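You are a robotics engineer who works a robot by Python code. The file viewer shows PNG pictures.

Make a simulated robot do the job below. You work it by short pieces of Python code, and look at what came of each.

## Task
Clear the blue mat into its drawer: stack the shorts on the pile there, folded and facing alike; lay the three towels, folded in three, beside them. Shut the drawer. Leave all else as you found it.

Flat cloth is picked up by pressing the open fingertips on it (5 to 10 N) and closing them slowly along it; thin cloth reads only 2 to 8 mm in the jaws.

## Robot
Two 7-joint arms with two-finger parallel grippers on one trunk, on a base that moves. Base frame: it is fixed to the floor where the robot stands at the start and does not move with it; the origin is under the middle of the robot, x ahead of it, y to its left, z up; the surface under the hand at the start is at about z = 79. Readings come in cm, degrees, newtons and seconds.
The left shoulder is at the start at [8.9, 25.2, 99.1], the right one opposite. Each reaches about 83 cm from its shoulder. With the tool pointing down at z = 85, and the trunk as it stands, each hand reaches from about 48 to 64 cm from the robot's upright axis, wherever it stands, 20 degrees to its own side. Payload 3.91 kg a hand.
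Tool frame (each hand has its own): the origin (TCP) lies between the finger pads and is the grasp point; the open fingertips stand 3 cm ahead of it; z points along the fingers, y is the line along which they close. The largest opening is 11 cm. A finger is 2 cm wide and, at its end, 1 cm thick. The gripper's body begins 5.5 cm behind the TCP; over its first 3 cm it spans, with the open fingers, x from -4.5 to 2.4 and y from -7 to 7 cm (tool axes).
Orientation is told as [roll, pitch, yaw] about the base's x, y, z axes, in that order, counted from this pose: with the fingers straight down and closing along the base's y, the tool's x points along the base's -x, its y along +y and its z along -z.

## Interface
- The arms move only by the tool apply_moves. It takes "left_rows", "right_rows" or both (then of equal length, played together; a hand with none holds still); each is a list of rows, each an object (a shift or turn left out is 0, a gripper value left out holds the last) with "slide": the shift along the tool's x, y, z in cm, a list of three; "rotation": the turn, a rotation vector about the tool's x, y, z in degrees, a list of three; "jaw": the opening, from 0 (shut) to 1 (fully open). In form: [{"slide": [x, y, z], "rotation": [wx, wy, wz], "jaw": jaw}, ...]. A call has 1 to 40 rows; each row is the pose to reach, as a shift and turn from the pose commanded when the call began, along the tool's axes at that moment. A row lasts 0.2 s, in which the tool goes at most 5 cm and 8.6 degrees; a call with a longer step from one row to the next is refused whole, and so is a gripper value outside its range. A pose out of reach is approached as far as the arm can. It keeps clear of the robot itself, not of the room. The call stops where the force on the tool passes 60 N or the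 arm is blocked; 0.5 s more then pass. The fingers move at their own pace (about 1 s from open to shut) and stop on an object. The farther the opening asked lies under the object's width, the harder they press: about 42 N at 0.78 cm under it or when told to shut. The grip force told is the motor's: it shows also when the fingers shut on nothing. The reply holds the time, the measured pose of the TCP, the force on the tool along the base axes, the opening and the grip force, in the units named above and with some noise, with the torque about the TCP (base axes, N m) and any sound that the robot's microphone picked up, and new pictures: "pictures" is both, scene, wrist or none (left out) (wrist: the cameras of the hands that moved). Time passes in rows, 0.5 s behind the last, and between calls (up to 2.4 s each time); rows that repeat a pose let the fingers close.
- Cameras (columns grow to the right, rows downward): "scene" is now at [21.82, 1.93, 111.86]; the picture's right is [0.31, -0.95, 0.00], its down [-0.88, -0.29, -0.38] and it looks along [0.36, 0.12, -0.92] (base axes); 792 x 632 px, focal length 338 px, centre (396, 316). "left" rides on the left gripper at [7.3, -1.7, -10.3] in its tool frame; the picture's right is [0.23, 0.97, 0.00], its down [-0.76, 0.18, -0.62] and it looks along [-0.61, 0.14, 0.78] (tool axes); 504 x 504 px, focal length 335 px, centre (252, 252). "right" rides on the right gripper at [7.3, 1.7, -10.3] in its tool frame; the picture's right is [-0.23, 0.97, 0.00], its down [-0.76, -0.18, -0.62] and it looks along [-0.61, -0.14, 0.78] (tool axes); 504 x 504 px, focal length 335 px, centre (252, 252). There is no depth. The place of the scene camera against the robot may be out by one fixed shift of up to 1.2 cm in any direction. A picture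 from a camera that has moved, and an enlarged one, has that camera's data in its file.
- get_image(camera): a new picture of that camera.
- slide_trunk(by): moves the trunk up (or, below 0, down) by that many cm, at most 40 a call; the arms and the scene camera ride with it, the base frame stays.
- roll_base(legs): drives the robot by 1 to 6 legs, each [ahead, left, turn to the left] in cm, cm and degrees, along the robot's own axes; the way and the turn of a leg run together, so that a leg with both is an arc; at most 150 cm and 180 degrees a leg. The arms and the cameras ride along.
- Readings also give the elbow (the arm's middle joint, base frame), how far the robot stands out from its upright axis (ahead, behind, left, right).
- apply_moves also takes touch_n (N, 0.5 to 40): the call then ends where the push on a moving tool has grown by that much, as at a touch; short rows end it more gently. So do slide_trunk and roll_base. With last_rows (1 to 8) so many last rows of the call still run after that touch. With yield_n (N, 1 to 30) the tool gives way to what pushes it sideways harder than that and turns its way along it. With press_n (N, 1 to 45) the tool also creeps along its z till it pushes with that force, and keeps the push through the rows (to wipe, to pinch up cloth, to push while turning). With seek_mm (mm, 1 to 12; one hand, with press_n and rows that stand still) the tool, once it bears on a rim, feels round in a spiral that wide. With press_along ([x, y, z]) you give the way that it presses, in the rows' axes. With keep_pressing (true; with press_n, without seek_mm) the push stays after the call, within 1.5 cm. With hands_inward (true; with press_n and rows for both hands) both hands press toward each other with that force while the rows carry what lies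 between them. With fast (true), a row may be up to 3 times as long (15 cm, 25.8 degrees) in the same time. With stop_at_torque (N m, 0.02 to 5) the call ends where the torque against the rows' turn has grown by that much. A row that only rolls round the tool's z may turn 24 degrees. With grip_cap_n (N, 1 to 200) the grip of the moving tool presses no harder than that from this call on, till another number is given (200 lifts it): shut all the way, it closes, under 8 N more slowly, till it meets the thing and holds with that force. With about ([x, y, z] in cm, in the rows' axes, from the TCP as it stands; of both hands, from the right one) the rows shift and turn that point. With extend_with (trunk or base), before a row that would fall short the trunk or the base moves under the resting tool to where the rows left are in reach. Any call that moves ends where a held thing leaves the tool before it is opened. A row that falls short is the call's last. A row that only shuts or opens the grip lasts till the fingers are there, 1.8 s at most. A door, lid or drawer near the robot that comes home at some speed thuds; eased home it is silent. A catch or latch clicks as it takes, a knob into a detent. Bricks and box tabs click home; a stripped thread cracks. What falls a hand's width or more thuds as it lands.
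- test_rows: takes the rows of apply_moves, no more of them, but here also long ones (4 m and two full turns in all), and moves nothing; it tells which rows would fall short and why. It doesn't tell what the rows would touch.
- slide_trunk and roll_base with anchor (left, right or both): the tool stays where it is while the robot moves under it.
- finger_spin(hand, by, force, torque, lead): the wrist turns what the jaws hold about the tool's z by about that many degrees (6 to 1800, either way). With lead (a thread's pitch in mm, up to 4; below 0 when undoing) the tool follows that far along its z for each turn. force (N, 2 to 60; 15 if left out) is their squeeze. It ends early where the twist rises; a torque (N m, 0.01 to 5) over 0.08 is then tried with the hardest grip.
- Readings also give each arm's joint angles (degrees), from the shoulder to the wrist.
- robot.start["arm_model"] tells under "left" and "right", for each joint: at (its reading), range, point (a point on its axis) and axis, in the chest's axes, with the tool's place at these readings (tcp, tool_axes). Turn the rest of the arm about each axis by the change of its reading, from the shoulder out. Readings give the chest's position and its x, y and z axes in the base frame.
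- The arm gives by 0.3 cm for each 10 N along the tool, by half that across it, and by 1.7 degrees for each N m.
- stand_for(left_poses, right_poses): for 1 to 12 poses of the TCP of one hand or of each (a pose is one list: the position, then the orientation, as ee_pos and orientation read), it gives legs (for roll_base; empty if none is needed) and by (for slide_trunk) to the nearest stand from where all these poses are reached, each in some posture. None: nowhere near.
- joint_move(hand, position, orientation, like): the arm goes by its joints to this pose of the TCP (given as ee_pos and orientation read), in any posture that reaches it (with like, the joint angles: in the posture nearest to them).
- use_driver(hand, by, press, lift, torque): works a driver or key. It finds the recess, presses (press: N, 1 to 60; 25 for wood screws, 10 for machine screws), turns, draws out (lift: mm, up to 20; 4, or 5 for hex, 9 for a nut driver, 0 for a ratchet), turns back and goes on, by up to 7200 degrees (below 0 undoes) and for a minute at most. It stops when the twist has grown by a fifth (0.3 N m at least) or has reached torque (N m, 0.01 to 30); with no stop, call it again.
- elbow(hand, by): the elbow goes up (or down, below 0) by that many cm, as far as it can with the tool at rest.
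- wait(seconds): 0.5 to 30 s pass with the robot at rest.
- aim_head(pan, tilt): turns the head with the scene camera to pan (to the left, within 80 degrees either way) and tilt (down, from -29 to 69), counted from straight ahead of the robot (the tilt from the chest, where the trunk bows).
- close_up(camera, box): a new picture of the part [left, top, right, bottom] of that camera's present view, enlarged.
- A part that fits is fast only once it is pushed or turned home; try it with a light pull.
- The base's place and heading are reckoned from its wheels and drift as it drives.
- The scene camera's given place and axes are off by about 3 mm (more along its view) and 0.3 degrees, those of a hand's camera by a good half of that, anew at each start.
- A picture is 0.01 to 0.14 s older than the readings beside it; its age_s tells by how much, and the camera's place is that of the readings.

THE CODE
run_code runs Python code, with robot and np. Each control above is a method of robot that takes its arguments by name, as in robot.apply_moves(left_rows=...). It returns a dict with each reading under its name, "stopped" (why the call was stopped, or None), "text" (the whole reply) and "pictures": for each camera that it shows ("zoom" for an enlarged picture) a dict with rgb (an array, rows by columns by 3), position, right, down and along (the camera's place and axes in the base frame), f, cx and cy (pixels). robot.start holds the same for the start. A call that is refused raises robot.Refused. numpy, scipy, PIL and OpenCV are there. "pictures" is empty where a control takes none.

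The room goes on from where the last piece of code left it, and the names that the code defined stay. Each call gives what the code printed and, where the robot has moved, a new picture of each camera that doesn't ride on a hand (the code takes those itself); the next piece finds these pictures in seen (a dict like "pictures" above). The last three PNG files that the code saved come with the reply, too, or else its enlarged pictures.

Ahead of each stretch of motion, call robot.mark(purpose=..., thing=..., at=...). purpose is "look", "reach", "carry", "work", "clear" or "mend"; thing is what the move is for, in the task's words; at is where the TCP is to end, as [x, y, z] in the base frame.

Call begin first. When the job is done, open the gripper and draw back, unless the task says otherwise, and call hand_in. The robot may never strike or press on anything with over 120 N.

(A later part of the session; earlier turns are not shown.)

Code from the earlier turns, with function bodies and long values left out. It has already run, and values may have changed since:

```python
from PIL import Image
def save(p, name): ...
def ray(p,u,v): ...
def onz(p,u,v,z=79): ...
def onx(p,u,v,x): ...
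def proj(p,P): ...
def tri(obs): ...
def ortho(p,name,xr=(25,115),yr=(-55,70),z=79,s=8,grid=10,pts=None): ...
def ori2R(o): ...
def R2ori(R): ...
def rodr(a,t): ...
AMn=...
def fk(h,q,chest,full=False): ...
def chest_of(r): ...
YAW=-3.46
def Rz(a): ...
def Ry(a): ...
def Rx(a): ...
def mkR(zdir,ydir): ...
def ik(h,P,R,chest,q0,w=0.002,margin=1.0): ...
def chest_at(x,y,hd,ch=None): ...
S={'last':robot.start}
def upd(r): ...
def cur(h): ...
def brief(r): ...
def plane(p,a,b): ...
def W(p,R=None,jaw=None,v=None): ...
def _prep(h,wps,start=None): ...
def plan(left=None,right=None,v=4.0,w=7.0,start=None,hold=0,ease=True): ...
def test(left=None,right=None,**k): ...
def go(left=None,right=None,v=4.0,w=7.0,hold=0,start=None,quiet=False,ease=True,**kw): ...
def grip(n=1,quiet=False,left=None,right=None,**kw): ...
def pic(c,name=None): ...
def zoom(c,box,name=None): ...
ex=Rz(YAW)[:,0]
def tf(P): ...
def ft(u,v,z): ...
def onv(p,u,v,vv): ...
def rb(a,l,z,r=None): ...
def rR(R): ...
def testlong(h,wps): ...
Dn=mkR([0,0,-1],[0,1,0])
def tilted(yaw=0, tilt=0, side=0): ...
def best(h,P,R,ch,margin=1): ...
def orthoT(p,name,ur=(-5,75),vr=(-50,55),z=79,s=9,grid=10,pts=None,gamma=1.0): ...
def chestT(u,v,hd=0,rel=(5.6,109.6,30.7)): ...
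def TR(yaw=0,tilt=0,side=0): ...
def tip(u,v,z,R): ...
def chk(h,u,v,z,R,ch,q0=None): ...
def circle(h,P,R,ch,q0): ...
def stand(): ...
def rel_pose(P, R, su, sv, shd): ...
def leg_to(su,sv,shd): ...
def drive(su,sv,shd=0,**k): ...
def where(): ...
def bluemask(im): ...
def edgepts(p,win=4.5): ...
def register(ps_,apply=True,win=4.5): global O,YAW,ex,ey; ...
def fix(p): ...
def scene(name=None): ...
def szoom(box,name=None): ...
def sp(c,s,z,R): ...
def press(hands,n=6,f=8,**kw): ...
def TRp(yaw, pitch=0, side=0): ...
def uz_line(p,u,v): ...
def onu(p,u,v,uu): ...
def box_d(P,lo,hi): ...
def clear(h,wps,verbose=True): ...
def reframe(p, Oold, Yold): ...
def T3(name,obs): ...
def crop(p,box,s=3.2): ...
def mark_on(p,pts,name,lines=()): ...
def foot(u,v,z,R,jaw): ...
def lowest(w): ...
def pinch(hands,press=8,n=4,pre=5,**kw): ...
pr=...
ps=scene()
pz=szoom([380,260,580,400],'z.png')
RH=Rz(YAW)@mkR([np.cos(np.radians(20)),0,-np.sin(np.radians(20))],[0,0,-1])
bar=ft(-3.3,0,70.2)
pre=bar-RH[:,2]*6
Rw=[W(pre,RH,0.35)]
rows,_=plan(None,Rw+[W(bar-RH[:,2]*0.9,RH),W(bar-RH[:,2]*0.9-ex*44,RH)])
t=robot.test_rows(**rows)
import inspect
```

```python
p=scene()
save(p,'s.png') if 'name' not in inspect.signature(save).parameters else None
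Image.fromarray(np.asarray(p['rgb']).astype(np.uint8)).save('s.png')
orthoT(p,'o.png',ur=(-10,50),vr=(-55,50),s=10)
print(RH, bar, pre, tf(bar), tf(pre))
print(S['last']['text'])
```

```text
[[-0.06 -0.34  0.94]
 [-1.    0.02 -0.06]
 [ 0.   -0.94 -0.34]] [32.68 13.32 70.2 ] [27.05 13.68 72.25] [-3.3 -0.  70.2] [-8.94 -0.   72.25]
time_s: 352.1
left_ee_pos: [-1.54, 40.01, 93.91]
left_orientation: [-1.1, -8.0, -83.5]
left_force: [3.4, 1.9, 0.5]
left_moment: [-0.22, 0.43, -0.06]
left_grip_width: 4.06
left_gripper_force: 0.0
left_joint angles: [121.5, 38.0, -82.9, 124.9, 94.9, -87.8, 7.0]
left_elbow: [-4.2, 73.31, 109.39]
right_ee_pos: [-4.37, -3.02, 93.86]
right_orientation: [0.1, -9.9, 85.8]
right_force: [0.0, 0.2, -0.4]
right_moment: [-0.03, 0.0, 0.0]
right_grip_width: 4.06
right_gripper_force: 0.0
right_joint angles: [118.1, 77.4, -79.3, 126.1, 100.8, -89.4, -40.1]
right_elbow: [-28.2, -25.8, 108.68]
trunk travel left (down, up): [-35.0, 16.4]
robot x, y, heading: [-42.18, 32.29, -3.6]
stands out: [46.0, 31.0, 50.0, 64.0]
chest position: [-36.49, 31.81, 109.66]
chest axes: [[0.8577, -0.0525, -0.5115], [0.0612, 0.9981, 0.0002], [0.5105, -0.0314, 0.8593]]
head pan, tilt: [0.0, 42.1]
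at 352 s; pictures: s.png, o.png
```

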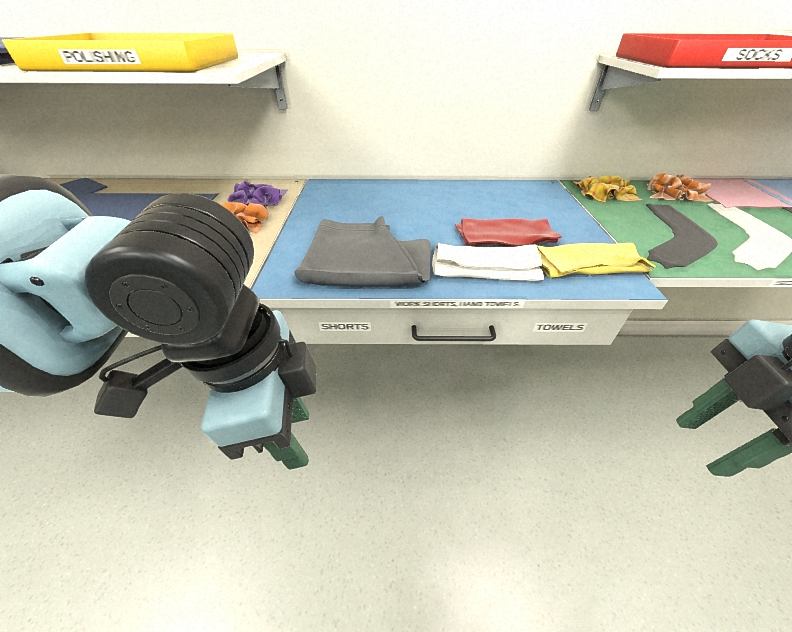

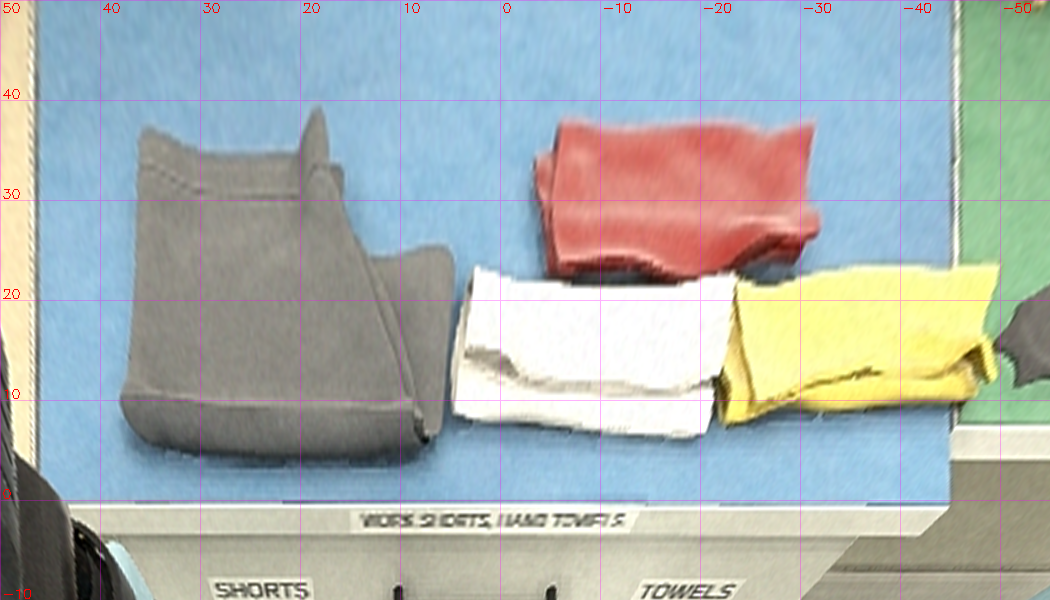

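```python
pre=ft(-3.5,0.3,70.2)-RH[:,2]*6
Rw=[W(pre,RH,0.35)]
rows,ab=plan(right=Rw);print(len(rows['right_rows']))
r=test(right=Rw)
# reach for the pull with base standing
ch=chest_of(S['last']);q=np.array(S['last']['right_joint angles'])
P,Rs,J=ab['right']
for p_,R_ in zip(P,Rs):
    q,e1,e2=ik('right',p_,R_,ch,q)
print(np.round(q),e1,e2)
for T in (0,10,20,30,35,40,45,48):
    p_=ft(-3.5-T,0.3,70.2)-RH[:,2]*0.9
    q,e1,e2=ik('right',p_,RH,ch,q);print(T,np.round(q),round(e1,2),round(e2,2))
print(robot.start['arm_model']['right'].keys() if isinstance(robot.start['arm_model']['right'],dict) else robot.start['arm_model']['right'])
```

```text
12
rows 12
every row is in reach
[ 87.  23. -89.  73. -18. -51.  11.] 0.00014481952403077244 0.0003349613926381711
0 [ 88.  15. -89.  53. -20. -40.  14.] 0.0 0.0
10 [ 82.  27. -90.  83. -22. -58.  12.] 0.0 0.0
20 [ 76.  34. -93. 103. -28. -72.  12.] 0.0 0.0
30 [ 69.  38. -97. 116. -36. -84.  12.] 0.0 0.0
35 [  65.   38. -101.  121.  -42.  -90.   11.] 0.0 0.0
40 [  60.   38. -104.  125.  -48.  -96.   11.] 0.0 0.0
45 [  56.   38. -108.  127.  -55. -101.   10.] 0.0 0.0
48 [  53.   37. -111.  128.  -60. -104.    9.] 0.0 0.0
dict_keys(['at', 'range', 'point', 'axis', 'slides', 'tcp', 'tool_axes'])
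at 352 s; pictures: scene
```

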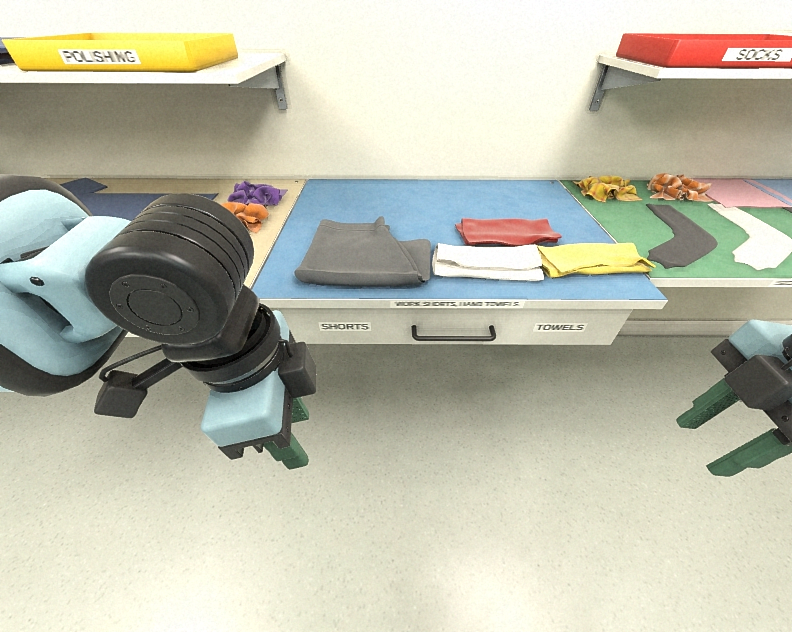

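```python
robot.mark(purpose="reach",thing="drawer handle",at=[float(a) for a in ft(-3.5,0.3,70.2)-RH[:,2]*0.9])
r=go(right=Rw)
pr=pic('right','r0.png')
ps=scene()
mark_on(pr,[(-3.5,0.3,70.2),(-3.5,8,70.2),(-3.5,-8,70.2)],'r.png',lines=[((-3.5,-8,70.2),(-3.5,8,70.2))])
where()
```

```text
t 355.6 stopped: None | base [-42.23, 32.31, -3.6] trunk [-35.0, 16.4] chest [-36.61, 31.82, 109.68]
  left [-1.67, 40.05, 93.93] [-1.1, -8.0, -83.5] F [3.6, 2.0, 0.6] w 4.06 gf 0.1 q [121.4, 38.0, -82.9, 124.9, 94.9, -87.8, 7.0] elb [-4.2, 73.31, 109.39]
  right [26.87, 13.92, 72.23] [-70.0, -0.1, 86.2] F [-1.0, -0.9, 0.2] w 3.96 gf 0.0 q [86.0, 23.0, -88.3, 72.8, -18.1, -51.0, 10.3] elb [-10.91, -5.3, 90.61]
  >> right joints allow a turn about the tool's z of: [240.0, -220.0]
left tip [-39.28  24.05  90.96] elbow [-44.  58. 109.]
right tip [-6.31  0.23 71.2 ] elbow [-46. -21.  91.]
at 356 s; pictures: scene, r0.png, r.png
```

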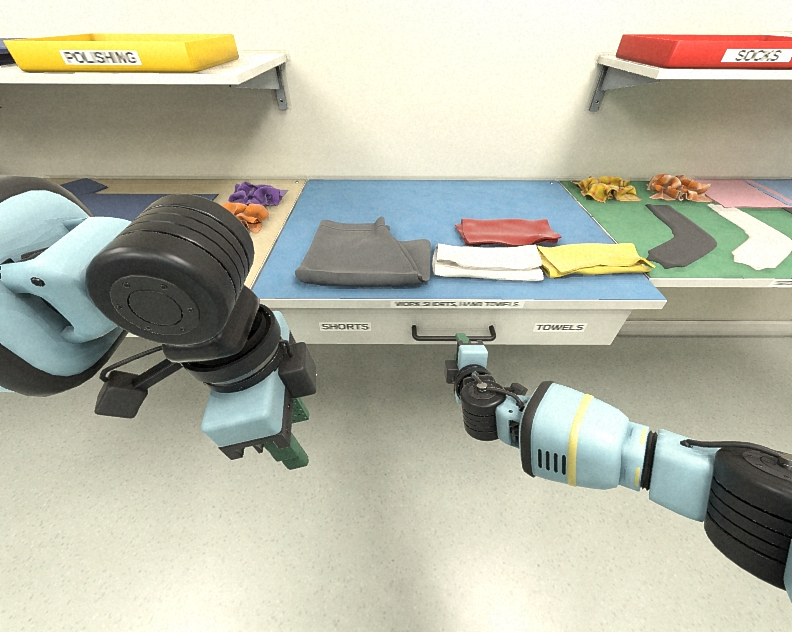

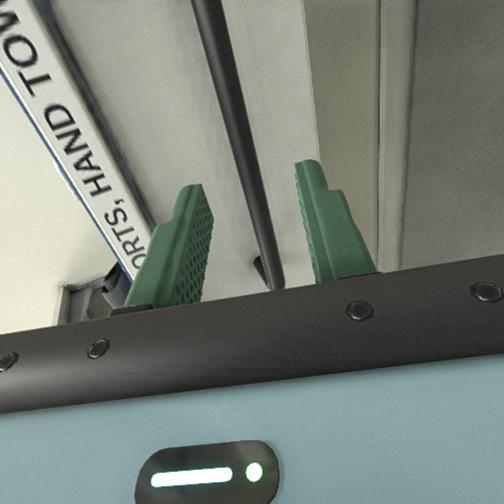

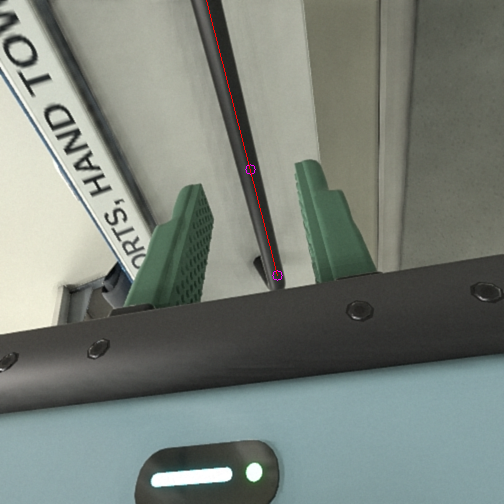

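```python
g=ft(-3.5,0.3,70.35)-RH[:,2]*0.9
r=go(right=[W(g,RH,0.3)],v=1.5,touch_n=8)
if r['stopped'] is None:
    r=grip(right=0)
where()
```

```text
t 358.0 stopped: None | base [-42.23, 32.31, -3.6] trunk [-35.0, 16.4] chest [-36.61, 31.84, 109.63]
  left [-1.67, 40.05, 93.94] [-1.1, -8.0, -83.6] F [3.3, 1.8, 0.4] w 4.06 gf 0.1 q [121.5, 38.0, -82.9, 124.9, 95.0, -87.8, 7.0] elb [-4.21, 73.29, 109.31]
  right [31.68, 13.73, 70.74] [-70.1, 0.2, 86.3] F [0.0, -0.5, 0.0] w 3.36 gf 0.0 q [87.9, 14.7, -88.7, 53.6, -19.7, -40.6, 13.8] elb [-9.1, -0.73, 90.81]
  >> right joints allow a turn about the tool's z of: [250.0, -220.0]
t 358.8 stopped: None | base [-42.23, 32.31, -3.6] trunk [-35.0, 16.4] chest [-36.61, 31.84, 109.63]
  left [-1.67, 40.06, 93.94] [-1.1, -8.0, -83.6] F [3.4, 2.0, 0.5] w 4.06 gf 0.0 q [121.5, 38.0, -82.9, 124.9, 95.0, -87.8, 7.0] elb [-4.21, 73.29, 109.31]
  right [31.68, 13.73, 70.77] [-70.1, 0.1, 86.2] F [0.2, -0.7, 0.2] w 1.18 gf 42.4 q [87.9, 14.7, -88.7, 53.6, -19.7, -40.6, 13.9] elb [-9.1, -0.73, 90.81]
  >> right joints allow a turn about the tool's z of: [250.0, -220.0]
left tip [-39.28  24.06  90.97] elbow [-44.  57. 109.]
right tip [-1.5   0.34 69.75] elbow [-44. -17.  91.]
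at 359 s; pictures: scene
```

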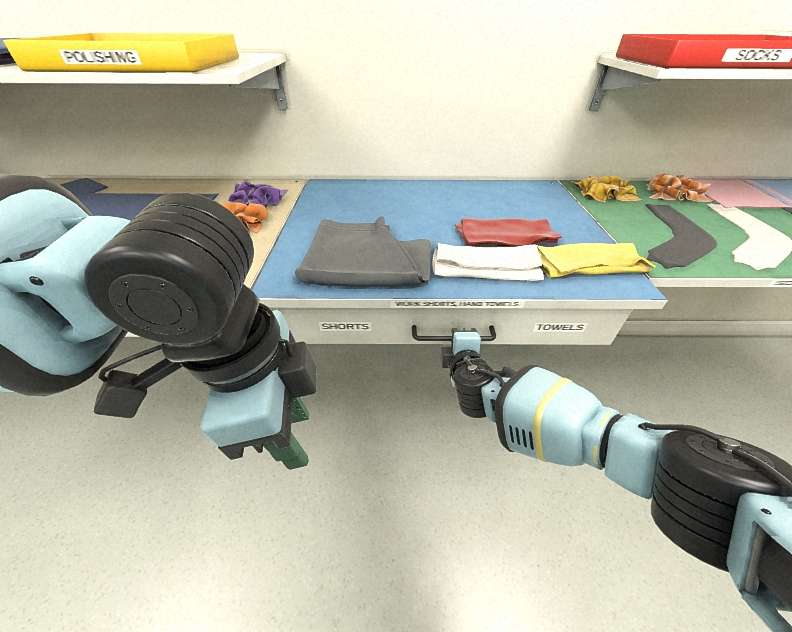

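```python
p0,R0=cur('right')[:2] if isinstance(cur('right'),tuple) else (None,None)
print(cur('right'))
G0=np.array(p0)
r=test(right=[W(G0-ex*45,R0,0)],v=2.5)
```

```text
(array([31.68, 13.73, 70.77]), array([[ 0.33,  0.85,  0.4 ],
       [-0.09, -0.4 ,  0.91],
       [ 0.94, -0.34, -0.06]]))
rows 20
right hand would fall short: row 13, 14, 15, 16, 17, 18, 19, 20 (row 13: the arm is stretched; short by 2.1 cm and 5.0 degrees; no clear posture reaches the last pose from here; it does with the base 20.0 cm ahead and 0.0 to the left; with extend_with the robot looks for a place from which the rows are in reach)
at 359 s; pictures: scene
```

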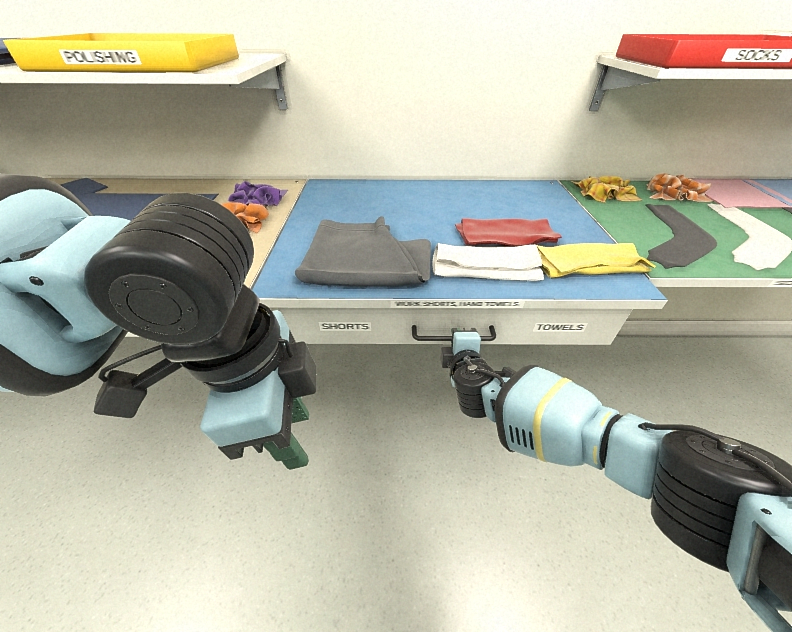

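```python
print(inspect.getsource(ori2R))
import types
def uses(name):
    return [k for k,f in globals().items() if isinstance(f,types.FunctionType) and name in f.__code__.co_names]
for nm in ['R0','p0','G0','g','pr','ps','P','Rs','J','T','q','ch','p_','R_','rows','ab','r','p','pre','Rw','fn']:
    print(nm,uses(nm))
print(Dn)
allg=set()
for k,f in list(globals().items()):
    if isinstance(f,types.FunctionType):
        def names(c):
            s=set(c.co_names)
            for cc in c.co_consts:
                if isinstance(cc,types.CodeType): s|=names(cc)
            return s
        allg|={n for n in names(f.__code__) if n in globals() and not isinstance(globals()[n],(types.FunctionType,types.ModuleType,type))}
print(sorted(allg))
```

```text
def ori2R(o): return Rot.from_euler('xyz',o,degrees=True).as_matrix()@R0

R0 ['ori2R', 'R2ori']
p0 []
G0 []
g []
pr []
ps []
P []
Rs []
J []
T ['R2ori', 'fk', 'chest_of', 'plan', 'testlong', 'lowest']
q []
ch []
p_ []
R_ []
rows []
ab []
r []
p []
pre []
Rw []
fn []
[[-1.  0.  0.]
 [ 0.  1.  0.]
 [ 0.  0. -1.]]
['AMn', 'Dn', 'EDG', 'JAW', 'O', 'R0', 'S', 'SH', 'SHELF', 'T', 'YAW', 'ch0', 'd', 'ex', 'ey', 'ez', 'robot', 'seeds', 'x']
at 359 s; pictures: none, as the robot has not moved
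```

```python
R0=Dn.copy()
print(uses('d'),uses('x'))
G0,RG=cur('right');print(G0,np.round(RG-RH,3))
r=test(right=[W(G0-ex*45,RG,0)],v=2.5)
```

```text
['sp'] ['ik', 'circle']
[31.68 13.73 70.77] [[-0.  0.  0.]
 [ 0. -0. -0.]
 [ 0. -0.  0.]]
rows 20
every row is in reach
at 359 s; pictures: scene
```

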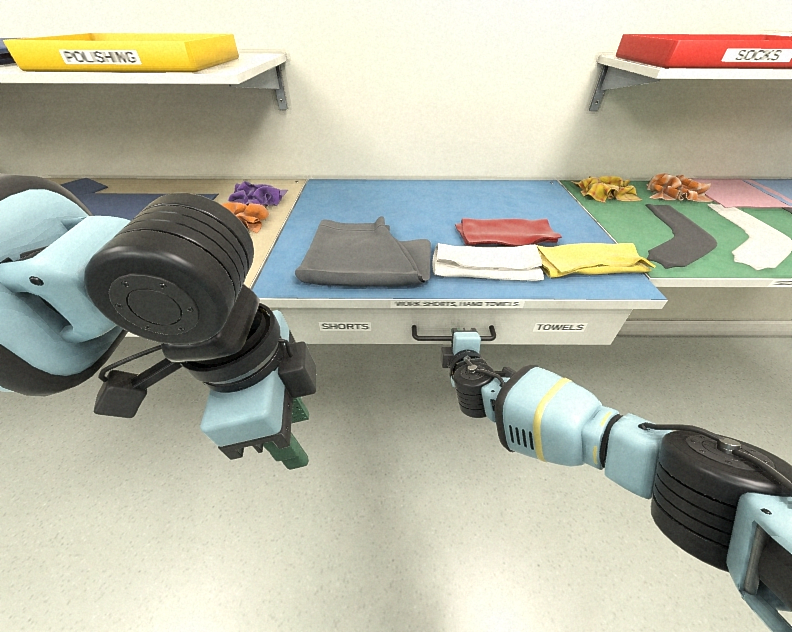

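```python
robot.mark(purpose="work",thing="drawer (pull open)",at=[float(a) for a in G0-ex*44.5])
r=go(right=[W(G0-ex*30,RG,0)],v=2.0,quiet=True)
print(r['stopped'],r['right_force'],r['right_grip_width'],tf(r['right_ee_pos']))
if r['stopped'] is None and np.linalg.norm(r['right_force'])<15:
    r=go(right=[W(G0-ex*44.5,RG,0)],v=0.6,touch_n=14,ease=False)
where();print('travel',(G0-cur('right')[0])@ex)
```

```text
None [4.2, 4.7, -7.8] 1.18 [-34.28   0.34  70.59]
t 368.6 stopped: None | base [-42.23, 32.31, -3.6] trunk [-35.0, 16.4] chest [-36.49, 31.87, 109.61]
  left [-1.59, 40.1, 93.94] [-1.1, -8.0, -83.5] F [3.6, 2.3, 0.5] w 4.06 gf 0.1 q [121.5, 38.0, -82.8, 124.9, 95.0, -87.9, 7.0] elb [-4.19, 73.28, 109.38]
  right [-12.72, 16.58, 70.51] [-69.5, 0.0, 86.6] F [3.6, 9.5, -17.8] w 1.18 gf 42.2 q [57.0, 38.0, -108.4, 127.4, -53.7, -100.4, 10.1] elb [-26.01, -12.4, 83.1]
  >> right joints allow a turn about the tool's z of: [180.0, -190.0]
left tip [-39.2   24.11  90.97] elbow [-44.  57. 109.]
right tip [-46.     0.36  69.46] elbow [-60. -29.  83.]
travel 44.49137475968323
at 369 s; pictures: scene
```

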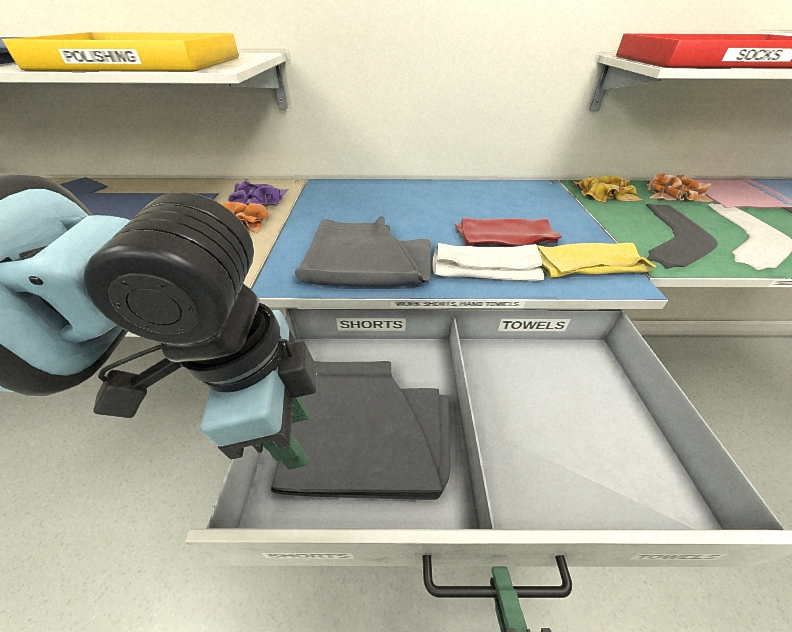

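```python
TRAV=44.5
sA=scene()
zA=szoom([280,190,460,310],'zA.png')
zB=szoom([240,320,500,530],'zB.png')
orthoT(sA,'o.png',ur=(-48,5),vr=(-45,45),z=66.5,s=10,grid=5)
```

```text
at 369 s; pictures: zA.png, zB.png, o.png
```

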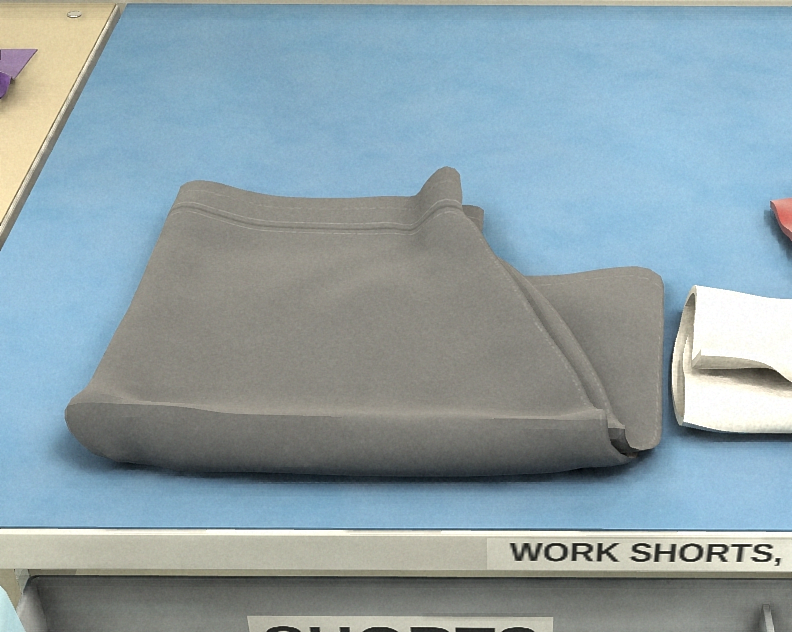

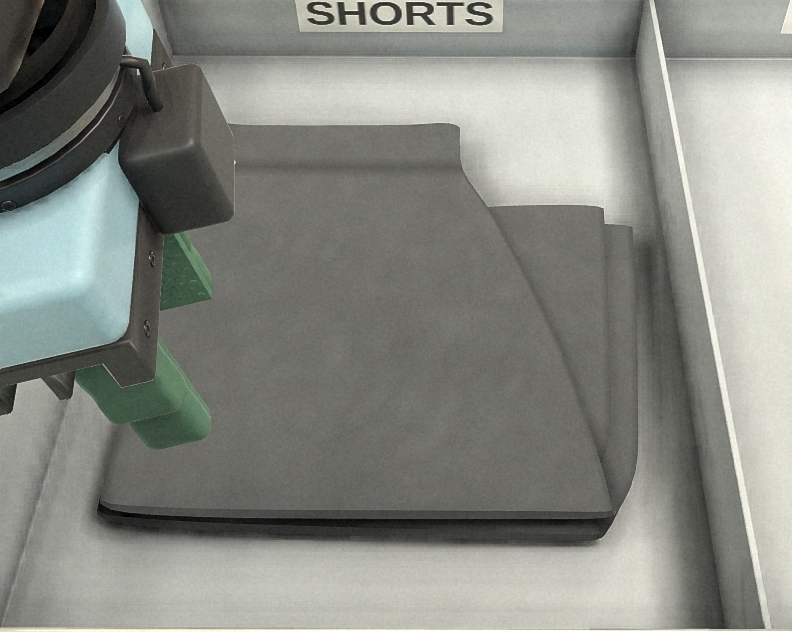

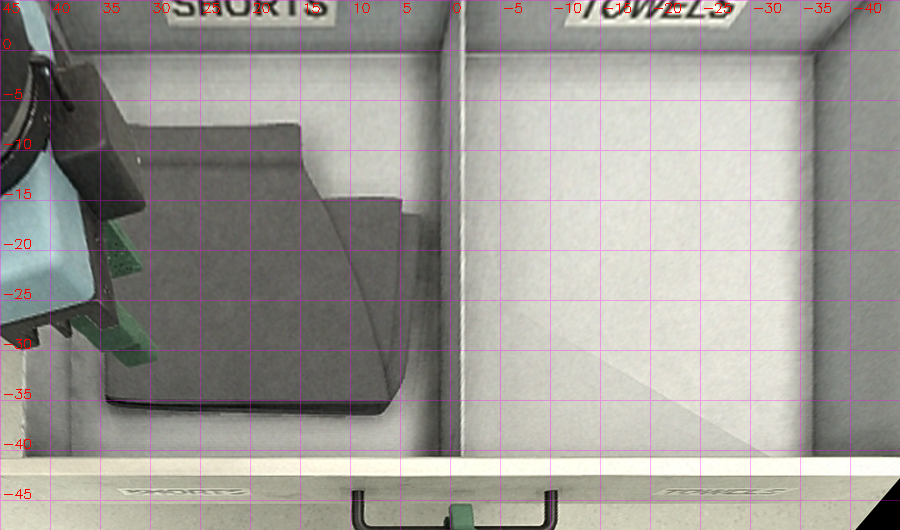

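```python
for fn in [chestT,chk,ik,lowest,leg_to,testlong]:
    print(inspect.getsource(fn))
print(AMn['right']['range'] if 'right' in AMn else AMn.keys())
def o_(p,R): return [float(a) for a in p]+[float(a) for a in R2ori(R)]
for pit,pit2 in ((8,0),(8,-10),(15,0)):
    L=[o_(tip(6.7,30.5,79,TRp(-90,pit)),TRp(-90,pit)),o_(tip(0,30,107,TRp(-90,pit)),TRp(-90,pit)),o_(tip(-33,28.3,68.5,TRp(-90,pit2)),TRp(-90,pit2))]
    Rr=[o_(tip(6.7,11.5,79,TRp(90,pit)),TRp(90,pit)),o_(tip(0,11,107,TRp(90,pit)),TRp(90,pit)),o_(tip(-33,9.3,68.5,TRp(90,pit2)),TRp(90,pit2))]
    print(pit,pit2,robot.stand_for(left_poses=L,right_poses=Rr)['text'])
```

```text
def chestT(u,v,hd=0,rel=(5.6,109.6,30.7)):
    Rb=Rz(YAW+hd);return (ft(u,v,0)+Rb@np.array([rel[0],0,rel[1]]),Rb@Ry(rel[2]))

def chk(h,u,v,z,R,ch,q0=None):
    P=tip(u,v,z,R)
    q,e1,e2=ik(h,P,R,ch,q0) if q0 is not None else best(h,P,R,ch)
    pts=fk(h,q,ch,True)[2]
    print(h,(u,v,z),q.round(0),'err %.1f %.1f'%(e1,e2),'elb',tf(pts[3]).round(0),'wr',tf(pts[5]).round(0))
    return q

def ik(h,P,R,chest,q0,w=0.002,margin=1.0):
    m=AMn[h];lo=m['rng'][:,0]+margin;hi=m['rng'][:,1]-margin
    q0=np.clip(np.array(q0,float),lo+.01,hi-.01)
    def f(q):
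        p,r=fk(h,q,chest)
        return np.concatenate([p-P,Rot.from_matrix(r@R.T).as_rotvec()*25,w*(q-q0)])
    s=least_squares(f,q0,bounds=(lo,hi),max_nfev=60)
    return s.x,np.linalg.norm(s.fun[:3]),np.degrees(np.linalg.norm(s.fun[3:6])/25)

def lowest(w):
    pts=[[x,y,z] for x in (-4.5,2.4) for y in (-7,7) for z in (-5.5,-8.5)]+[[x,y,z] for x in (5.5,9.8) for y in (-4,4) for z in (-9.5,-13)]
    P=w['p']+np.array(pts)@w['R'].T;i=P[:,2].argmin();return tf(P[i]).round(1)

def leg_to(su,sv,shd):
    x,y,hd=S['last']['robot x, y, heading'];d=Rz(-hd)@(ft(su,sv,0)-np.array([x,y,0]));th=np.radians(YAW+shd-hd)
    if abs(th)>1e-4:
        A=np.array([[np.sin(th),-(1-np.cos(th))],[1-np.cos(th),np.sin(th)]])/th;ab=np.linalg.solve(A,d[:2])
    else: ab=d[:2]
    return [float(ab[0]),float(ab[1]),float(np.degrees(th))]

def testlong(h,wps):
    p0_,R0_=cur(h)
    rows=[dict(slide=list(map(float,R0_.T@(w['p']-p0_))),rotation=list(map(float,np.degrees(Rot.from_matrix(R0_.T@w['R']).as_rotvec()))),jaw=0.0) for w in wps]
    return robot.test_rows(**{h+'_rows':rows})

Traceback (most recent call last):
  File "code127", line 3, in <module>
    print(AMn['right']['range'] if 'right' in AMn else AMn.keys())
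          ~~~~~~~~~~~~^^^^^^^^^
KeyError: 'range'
at 369 s; pictures: none, as the robot has not moved
```

```python
print(AMn['right']['rng'].T, AMn['left']['rng'].T)
def o_(p,R): return [float(a) for a in p]+[float(a) for a in R2ori(R)]
for pit,pit2 in ((8,0),(8,-10),(15,0)):
    L=[o_(tip(6.7,30.5,79,TRp(-90,pit)),TRp(-90,pit)),o_(tip(0,30,107,TRp(-90,pit)),TRp(-90,pit)),o_(tip(-33,28.3,68.5,TRp(-90,pit2)),TRp(-90,pit2))]
    Rr=[o_(tip(6.7,11.5,79,TRp(90,pit)),TRp(90,pit)),o_(tip(0,11,107,TRp(90,pit)),TRp(90,pit)),o_(tip(-33,9.3,68.5,TRp(90,pit2)),TRp(90,pit2))]
    print(pit,pit2,robot.stand_for(left_poses=L,right_poses=Rr)['text'])
qL0=np.array(S['last']['left_joint angles']);qR0=np.array([118.1,77.4,-79.3,126.1,100.8,-89.4,-40.1])
for su in (-64,):
    ch=chestT(su,19);print('stand',su)
    for h,q,v1,yw in (('left',qL0,30.5,-90),('right',qR0,11.5,90)):
        for (u,dv,z,pit) in ((-15,0,90,8),(6.7,0,79,8),(6,0,92,12),(0,-1,107,20),(-8,-2,97,10),(-20,-2,83,5),(-33,-2,68.5,0),(-36,-2,69,0)):
            q=chk(h,u,v1+dv,z,TRp(yw,pit),ch,q)
```

```text
[[ -66.  -23. -147.    2. -164. -115. -172.]
 [ 170.  147.  147.  144.  164.  115.  172.]] [[ -66.  -23. -147.    2. -164. -115. -172.]
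 [ 170.  147.  147.  144.  164.  115.  172.]]
8 0 legs: [[30.0, 7.5, 0.0]]
by: 10.0
8 -10 legs: [[30.0, 7.5, 0.0]]
by: 0.0
15 0 legs: [[30.0, 7.5, 0.0]]
by: 10.0
stand -64
left (-15, 30.5, 90) [124.  33. -88. 111.  86. -91. -12.] err 0.0 0.0 elb [-27.  60. 110.] wr [-18.  30. 112.]
left (6.7, 30.5, 79) [114.   6. -91.  39.  83. -77. -56.] err 0.0 0.0 elb [-24.  45. 104.] wr [  4.  30. 101.]
left (6, 30.5, 92) [125.  12. -89.  53.  84. -85. -49.] err 0.0 0.0 elb [-24.  48. 111.] wr [  1.  30. 114.]
left (0, 29.5, 107) [138.  20. -84.  74.  86. -94. -36.] err 0.0 0.0 elb [-26.  53. 119.] wr [ -8.  29. 128.]
left (-8, 28.5, 97) [131.  25. -86.  93.  90. -94. -23.] err 0.0 0.0 elb [-26.  56. 114.] wr [-12.  28. 119.]
left (-20, 28.5, 83) [118.  31. -94. 118.  81. -86.  -3.] err 0.0 0.0 elb [-27.  59. 107.] wr [-22.  28. 105.]
left (-33, 28.5, 68.5) [  99.   30. -106.  128.   58.  -81.   13.] err 0.0 0.0 elb [-29.  58.  97.] wr [-33.  28.  90.]
left (-36, 28.5, 69) [  98.   30. -107.  133.   56.  -84.   18.] err 0.0 0.0 elb [-29.  58.  96.] wr [-36.  28.  91.]
right (-15, 11.5, 90) [123.  26. -87. 108.  85. -92.  -9.] err 0.0 0.0 elb [-26. -18. 110.] wr [-18.  11. 112.]
right (6.7, 11.5, 79) [113.  -2. -90.  30.  82. -77. -57.] err 0.0 0.0 elb [-24.  -2. 104.] wr [  4.  11. 101.]
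right (6, 11.5, 92) [125.   6. -87.  48.  83. -86. -48.] err 0.0 0.0 elb [-23.  -7. 111.] wr [  1.  11. 114.]
right (0, 10.5, 107) [137.  17. -82.  72.  85. -95. -35.] err 0.0 0.0 elb [-25. -13. 118.] wr [ -8.  10. 128.]
right (-8, 9.5, 97) [129.  25. -85.  93.  89. -95. -23.] err 0.0 0.0 elb [-26. -18. 114.] wr [-12.   9. 119.]
right (-20, 9.5, 83) [116.  31. -92. 118.  80. -88.  -3.] err 0.0 0.0 elb [-27. -21. 106.] wr [-22.   9. 105.]
right (-33, 9.5, 68.5) [  98.   30. -105.  128.   58.  -82.   12.] err 0.0 0.0 elb [-29. -21.  96.] wr [-33.   9.  90.]
right (-36, 9.5, 69) [  97.   30. -106.  132.   56.  -85.   17.] err 0.0 0.0 elb [-29. -20.  95.] wr [-36.   9.  91.]
at 369 s; pictures: scene
```

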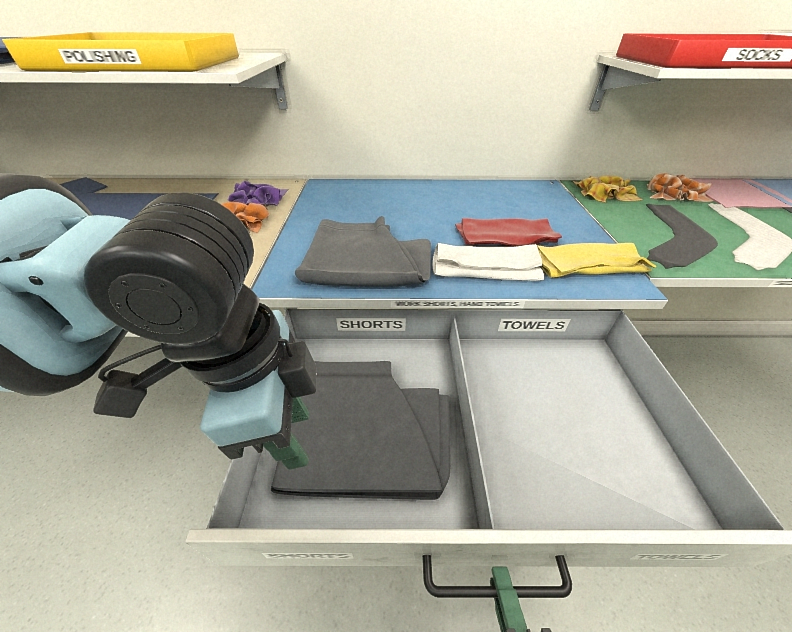

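```python
pG,RG=cur('right')
Ra=TRp(90,55);Rb=TRp(90,20);Rc=TRp(90,8)
Rw=[W(pG,RG,0.33),W(pG-RG[:,2]*4.6,RG,0.35,v=2.0),W(tip(-51.5,0,79,Ra),Ra,0.4),W(tip(-44,0,87,Rb),Rb,0.5),W(tip(-28,2,91,Rc),Rc,0.68)]
pL,RL=cur('left');RLc=TRp(-90,8)
Lw=[W(pL,RL),W(pL,RL),W(pL,RL),W(tip(-37,25,91,RL),RL,0.45),W(tip(-28,27,91,RLc),RLc,0.68)]
r=test(right=Rw,left=Lw)
rows,ab=plan(right=Rw,left=Lw)
for p_,R_,j in zip(*ab['right']):
    up=tf(p_+R_@np.array([0,-(j*5.5+.5),3]));lo=tf(p_+R_@np.array([0,(j*5.5+.5),3]))
    print(up.round(1),lo.round(1),lowest(W(p_,R_)),round(j,2))
```

```text
rows 16
right hand would fall short: row 5, 6, 7, 8, 9, 10, 11, 12, 13, 14, 15, 16 (row 5: the arm would meet the robot's body; short by 3.4 cm and 5.0 degrees; another posture of the arm reaches the last pose; with extend_with the robot looks for a place from which the rows are in reach)
[-45.3   0.4  71.7] [-46.9   0.4  67.3] [-56.5   4.8  65.9] 0.33
[-47.2   0.4  72.1] [-48.8   0.4  67.7] [-58.4   4.8  66.3] 0.34
[-49.3   0.3  73.1] [-50.9   0.3  68.6] [-60.5   4.8  67.2] 0.35
[-49.8   0.3  75.3] [-51.9   0.2  70.8] [-61.5  -2.2  70.4] 0.37
[-50.    0.1  79.6] [-52.7   0.1  75.1] [-62.3  -2.3  75.8] 0.39
[-49.8  -0.   82.2] [-53.2  -0.   77.8] [-62.5   4.5  79.7] 0.41
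[-48.8  -0.1  83.9] [-52.8  -0.1  79.8] [-61.8   4.4  82.9] 0.43
[-47.2  -0.2  85.3] [-51.8  -0.2  81.6] [-60.3   4.3  85.7] 0.45
[-45.2  -0.2  86.5] [-50.3  -0.2  83.2] [-58.2   4.3  88.3] 0.47
[-42.9  -0.1  87.4] [-48.6  -0.1  84.7] [-55.7   4.4  90.7] 0.48
[-40.6   0.   88.3] [-46.8   0.   86.1] [-53.1   4.5  92.8] 0.51
[-37.7   0.3  89.3] [-44.4   0.3  87.2] [-50.2  -2.1  94.3] 0.54
[-34.2   0.7  90.1] [-41.4   0.7  88.3] [-46.7   5.2  95.7] 0.58
[-30.2   1.1  90.9] [-37.9   1.1  89.3] [-42.7  -1.3  97. ] 0.62
[-25.9   1.7  91.4] [-34.    1.7  90.1] [-38.2   6.2  98. ] 0.66
[-23.8   2.   91.6] [-32.2   2.   90.4] [-36.1   6.5  98.4] 0.68
at 369 s; pictures: scene
```

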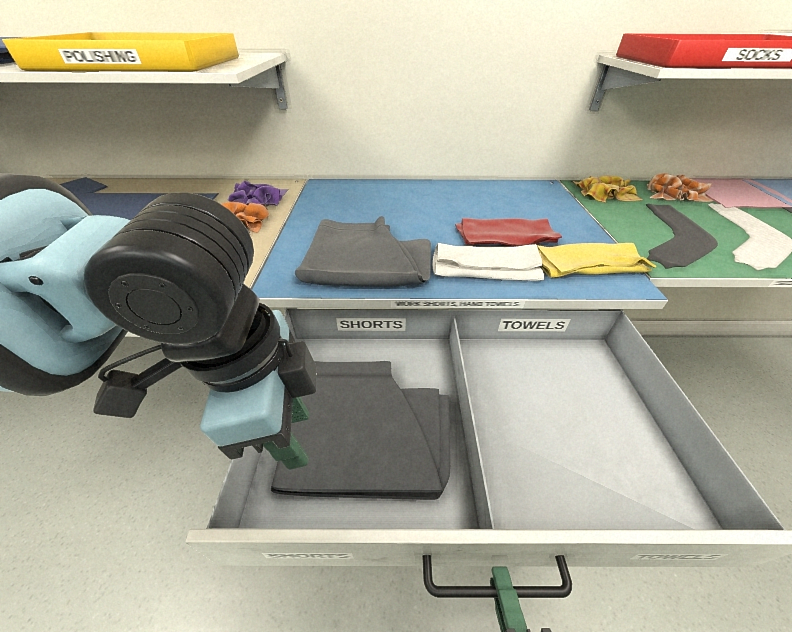

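```python
for dvs in (5,9,13):
    Ra=TRp(90,58);Rb=TRp(90,25);Rc=TRp(90,8)
    Rw=[W(pG-RG[:,2]*4.6,RG,0.35,v=2.0),W(tip(-50.5,-dvs,77,Ra),Ra,0.4),W(tip(-44,-dvs-2,85,Rb),Rb,0.5),W(tip(-26,-2,91,Rc),Rc,0.68)]
    print(dvs);r=test(right=Rw)
```

```text
5
rows 16
right hand would fall short: row 5, 6, 7, 8, 9, 10, 11, 12, 13, 14, 15, 16 (row 5: joint 4 at its end (1 is at the shoulder); short by 3.6 cm and 4.0 degrees; another posture of the arm reaches the last pose; with extend_with the robot looks for a place from which the rows are in reach)
9
rows 18
right hand would fall short: row 5, 6, 7, 8, 9, 10, 11, 12, 13, 14, 15, 16, 17, 18 (row 5: joint 4 at its end (1 is at the shoulder); short by 1.5 cm and 1.0 degrees; another posture of the arm reaches the last pose; with extend_with the robot looks for a place from which the rows are in reach)
13
rows 19
right hand would fall short: row 6, 7, 8, 9, 10, 11, 12, 13, 14, 15, 16, 17, 18, 19 (row 6: joint 4 at its end (1 is at the shoulder); short by 4.9 cm and 3.0 degrees; another posture of the arm reaches the last pose; with extend_with the robot looks for a place from which the rows are in reach)
at 369 s; pictures: scene
```

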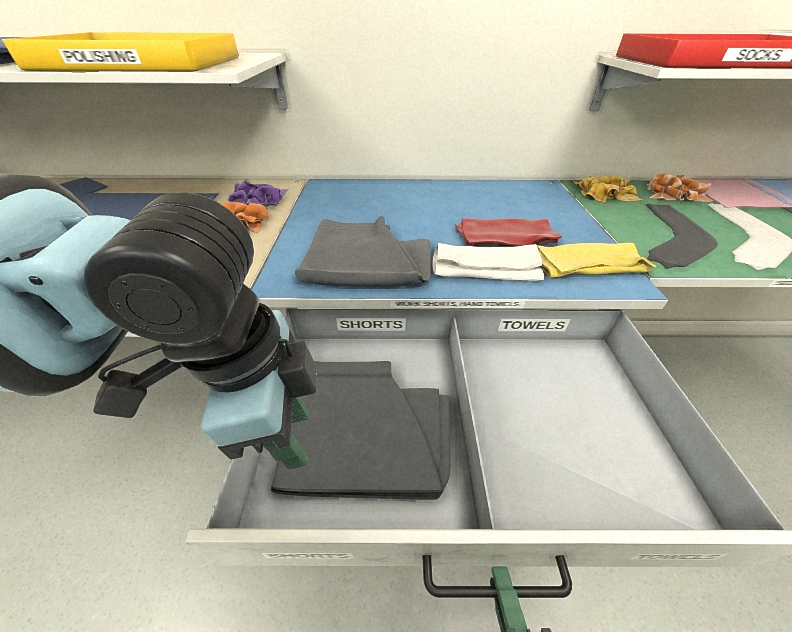

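```python
ch=chest_of(S['last']);q=np.array(S['last']['right_joint angles'])
for q4 in (127,135,140,144):
    qq=q.copy();qq[3]=q4;pts=fk('right',qq,ch,True)[2];print(q4,np.linalg.norm(pts[5]-pts[1]).round(1),tf(pts[1]).round(1),tf(pts[5]).round(1))
SHR=fk('right',q,ch,True)[2][1]
def wd(ws):
    rows,ab=plan(right=ws);qq=q.copy();out=[]
    for p_,R_,j in zip(*ab['right']):
        qq,e1,e2=ik('right',p_,R_,ch,qq);out.append(round(qq[3]))
    return out
cands={}
for nm,pts in dict(
  a=[(-50.6,-12,71.5,70),(-50,-22,77,62),(-45,-22,84,40),(-26,-6,91,8)],
  b=[(-50.6,-14,71.5,70),(-49,-26,78,60),(-41,-22,86,35),(-24,-5,91,8)],
  c=[(-50.4,1,76,75),(-47,2,80.5,72),(-40,2,83.5,58),(-26,2,91,8)],
  d=[(-50.4,3,76,78),(-47,4,81,76),(-38,4,84,60),(-24,3,91,8)]).items():
    Rw=[W(pG-RG[:,2]*4.6,RG,0.35,v=2.0)]+[W(tip(u,v,z,TRp(90,pt)),TRp(90,pt),j) for (u,v,z,pt),j in zip(pts,(.38,.42,.5,.68))]
    print(nm,wd(Rw));r=test(right=Rw);cands[nm]=Rw
```

```text
127 34.0 [-71.7 -11.1 108.6] [-66.5   0.2  77. ]
135 30.1 [-71.7 -11.1 108.6] [-67.7   0.5  81.1]
140 27.6 [-71.7 -11.1 108.6] [-68.3   0.4  83.7]
144 25.6 [-71.7 -11.1 108.6] [-68.8   0.2  85.8]
a [129, 130, 131, 133, 135, 136, 138, 141, 143, 143, 143, 143, 143, 143, 143, 143, 140, 132, 123, 112, 106]
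rows 21
right hand would fall short: row 9, 10, 11, 12, 13, 14, 15, 16, 17, 18, 19, 20, 21 (row 9: joint 4 at its end (1 is at the shoulder); short by 1.0 cm and 1.0 degrees; another posture of the arm reaches the last pose; with extend_with the robot looks for a place from which the rows are in reach)
b [129, 130, 131, 133, 135, 136, 136, 138, 141, 143, 143, 143, 143, 143, 143, 143, 140, 133, 125, 116, 106, 101]
rows 22
right hand would fall short: row 11, 12, 13, 14, 15, 16, 17, 18, 19, 20, 21, 22 (row 11: joint 4 at its end (1 is at the shoulder); short by 2.1 cm and 4.0 degrees; another posture of the arm reaches the last pose; with extend_with the robot looks for a place from which the rows are in reach)
c [128, 130, 131, 136, 142, 143, 143, 143, 143, 143, 137, 130, 122, 114, 106, 102]
rows 16
right hand would fall short: row 6, 7, 8, 9, 10, 11, 12, 13, 14, 15, 16 (row 6: joint 4 at its end (1 is at the shoulder); short by 2.0 cm and 2.0 degrees; another posture of the arm reaches the last pose; with extend_with the robot looks for a place from which the rows are in reach)
d [128, 130, 131, 132, 137, 141, 143, 143, 143, 142, 137, 131, 124, 116, 108, 100, 97]
rows 17
right hand would fall short: row 7, 8, 9, 10, 11, 12, 13, 14, 15, 16, 17 (row 7: joint 4 at its end (1 is at the shoulder); short by 1.7 cm and 3.0 degrees; another posture of the arm reaches the last pose; with extend_with the robot looks for a place from which the rows are in reach)
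at 369 s; pictures: scene
```

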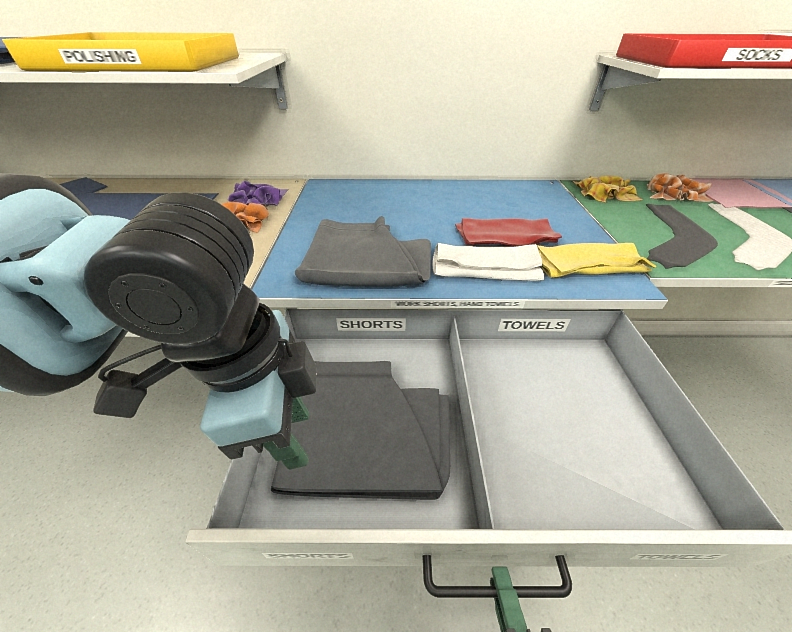

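```python
for nm,pts in dict(
  e=[(-50.4,4,76,78),(-47,7,80.5,78),(-41,8,83.5,70),(-34,7,86,48),(-22,5,91,8)],
  f=[(-50.4,2,76,82),(-47,4,80.5,86),(-40,5,85,84),(-31,5,87,60),(-20,4,91,8)],
  g=[(-50.6,-18,71.5,72),(-50,-32,77,66),(-43,-32,84,45),(-33,-22,88,20),(-22,-4,91,8)]).items():
    Rw=[W(pG-RG[:,2]*4.6,RG,0.35,v=2.0)]+[W(tip(u,v,z,TRp(90,pt)),TRp(90,pt),j) for (u,v,z,pt),j in zip(pts,(.38,.42,.5,.6,.68))]
    print(nm,wd(Rw));r=test(right=Rw);cands[nm]=Rw
```

```text
e [128, 130, 131, 132, 134, 136, 139, 140, 141, 139, 136, 131, 124, 117, 108, 96, 88]
rows 17
right hand would fall short: row 13, 14, 15, 16, 17 (row 13: the arm would meet the robot's body; short by 2.5 cm and 7.0 degrees; another posture of the arm reaches the last pose; with extend_with the robot looks for a place from which the rows are in reach)
f [128, 130, 131, 131, 131, 134, 137, 138, 140, 140, 139, 137, 133, 128, 122, 115, 107, 98, 90, 85]
rows 20
every row is in reach
g [129, 130, 131, 132, 134, 135, 134, 133, 133, 132, 132, 133, 139, 142, 143, 142, 140, 137, 132, 127, 123, 118, 112, 106, 99, 96]
rows 26
every row is in reach
at 369 s; pictures: scene
```

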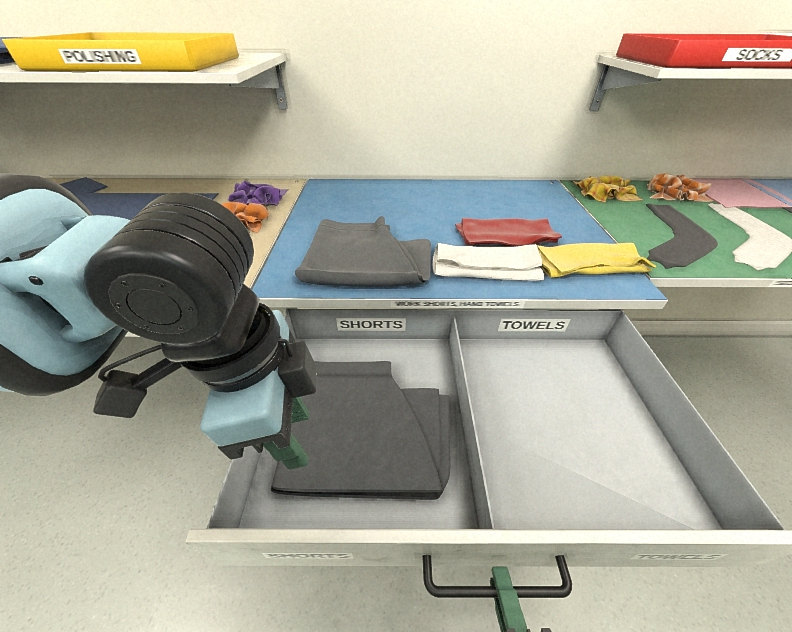

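```python
def body_pts(p_,R_,j):
    pts=[[x,y,z] for x in (-4.5,2.4) for y in (-7,7) for z in (-5.5,-8.5,-12)]+[[x,y,z] for x in (5.5,9.8) for y in (-4,4) for z in (-9.5,-13)]+[[x,s*(j*5.5+b),z] for x in(-1,1) for s in (1,-1) for b in (0,1) for z in (3,0,-3)]
    return np.array([tf(a) for a in p_+np.array(pts,float)@R_.T])
def drawer_boxes(T):
    return [((-T,-41.5,62),(-T+1.6,41.5,76)),((-T-4.2,-9.8,69.5),(-T,9.8,71)),((-T,-40,62),(3,-38.7,74)),((-T,38.7,62),(3,40,74)),((-T,-.4,62),(3,.4,74)),((0,-46,76),(70,46,79))]
def bd(p,lo,hi): return np.linalg.norm(np.maximum(0,np.maximum(np.array(lo)-p,p-np.array(hi))))
def dclear(h,ws,T,ch=None,q=None,start=None,show=True):
    rows,ab=plan(**{h:ws},start=start);ch=ch or chest_of(S['last']);q=np.array(S['last'][h+'_joint angles']) if q is None else q;o=[];a=[]
    for p_,R_,j in zip(*ab[h]):
        B=body_pts(p_,R_,j);o.append(min(bd(x,*b) for x in B for b in drawer_boxes(T)))
        q,e1,e2=ik(h,p_,R_,ch,q);pts=fk(h,q,ch,True)[2]
        a.append(min(bd(tf(pts[3]+(pts[5]-pts[3])*t),*b) for t in (0,.25,.5,.75,1) for b in drawer_boxes(T))-6.5)
    if show: print(h,'hand',np.round(o,1),'\n  arm',np.round(a,0),'q',q.round(0),'elb',tf(pts[3]).round(0))
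    return np.array(o),np.array(a),q
Rw=cands['f']
o=dclear('right',Rw,44.5)
Rw2=[W(pG-RG[:,2]*4.8,RG,0.35,v=2.0)]+[W(tip(u,v,z,TRp(90,pt)),TRp(90,pt),j) for (u,v,z,pt),j in zip([(-50.8,2,76,82),(-47.5,4,81.5,86),(-40,5,86,84),(-31,5,88,60),(-20,4,91,8)],(.38,.4,.45,.58,.68))]
o=dclear('right',Rw2,44.5);r=test(right=Rw2)
```

```text
right hand [ 0.   0.6  2.3  2.3  3.4  3.2  3.1  5.1  5.3  6.1  7.8  9.6 10.7 11.5 12.3 13.2 14.1 15.1 16.1 16.5] 
  arm [11. 12. 12. 12. 11.  9.  7.  6.  6.  5.  5.  6.  6.  7.  7.  9. 10. 13. 16. 17.] q [ 101.   16.  -52.   85.   58. -114.  -36.] elb [-40. -18.  99.]
right hand [ 0.   0.6  2.5  2.7  3.8  4.3  4.1  5.9  6.1  6.9  8.5 10.3 11.6 12.2 13.  13.7 14.5 15.3 16.2 16.5] 
  arm [11. 12. 12. 12. 11.  9.  8.  6.  6.  5.  5.  5.  6.  6.  7.  8. 11. 13. 16. 17.] q [ 101.   16.  -52.   85.   58. -114.  -36.] elb [-40. -18.  99.]
rows 20
every row is in reach
at 369 s; pictures: scene
```

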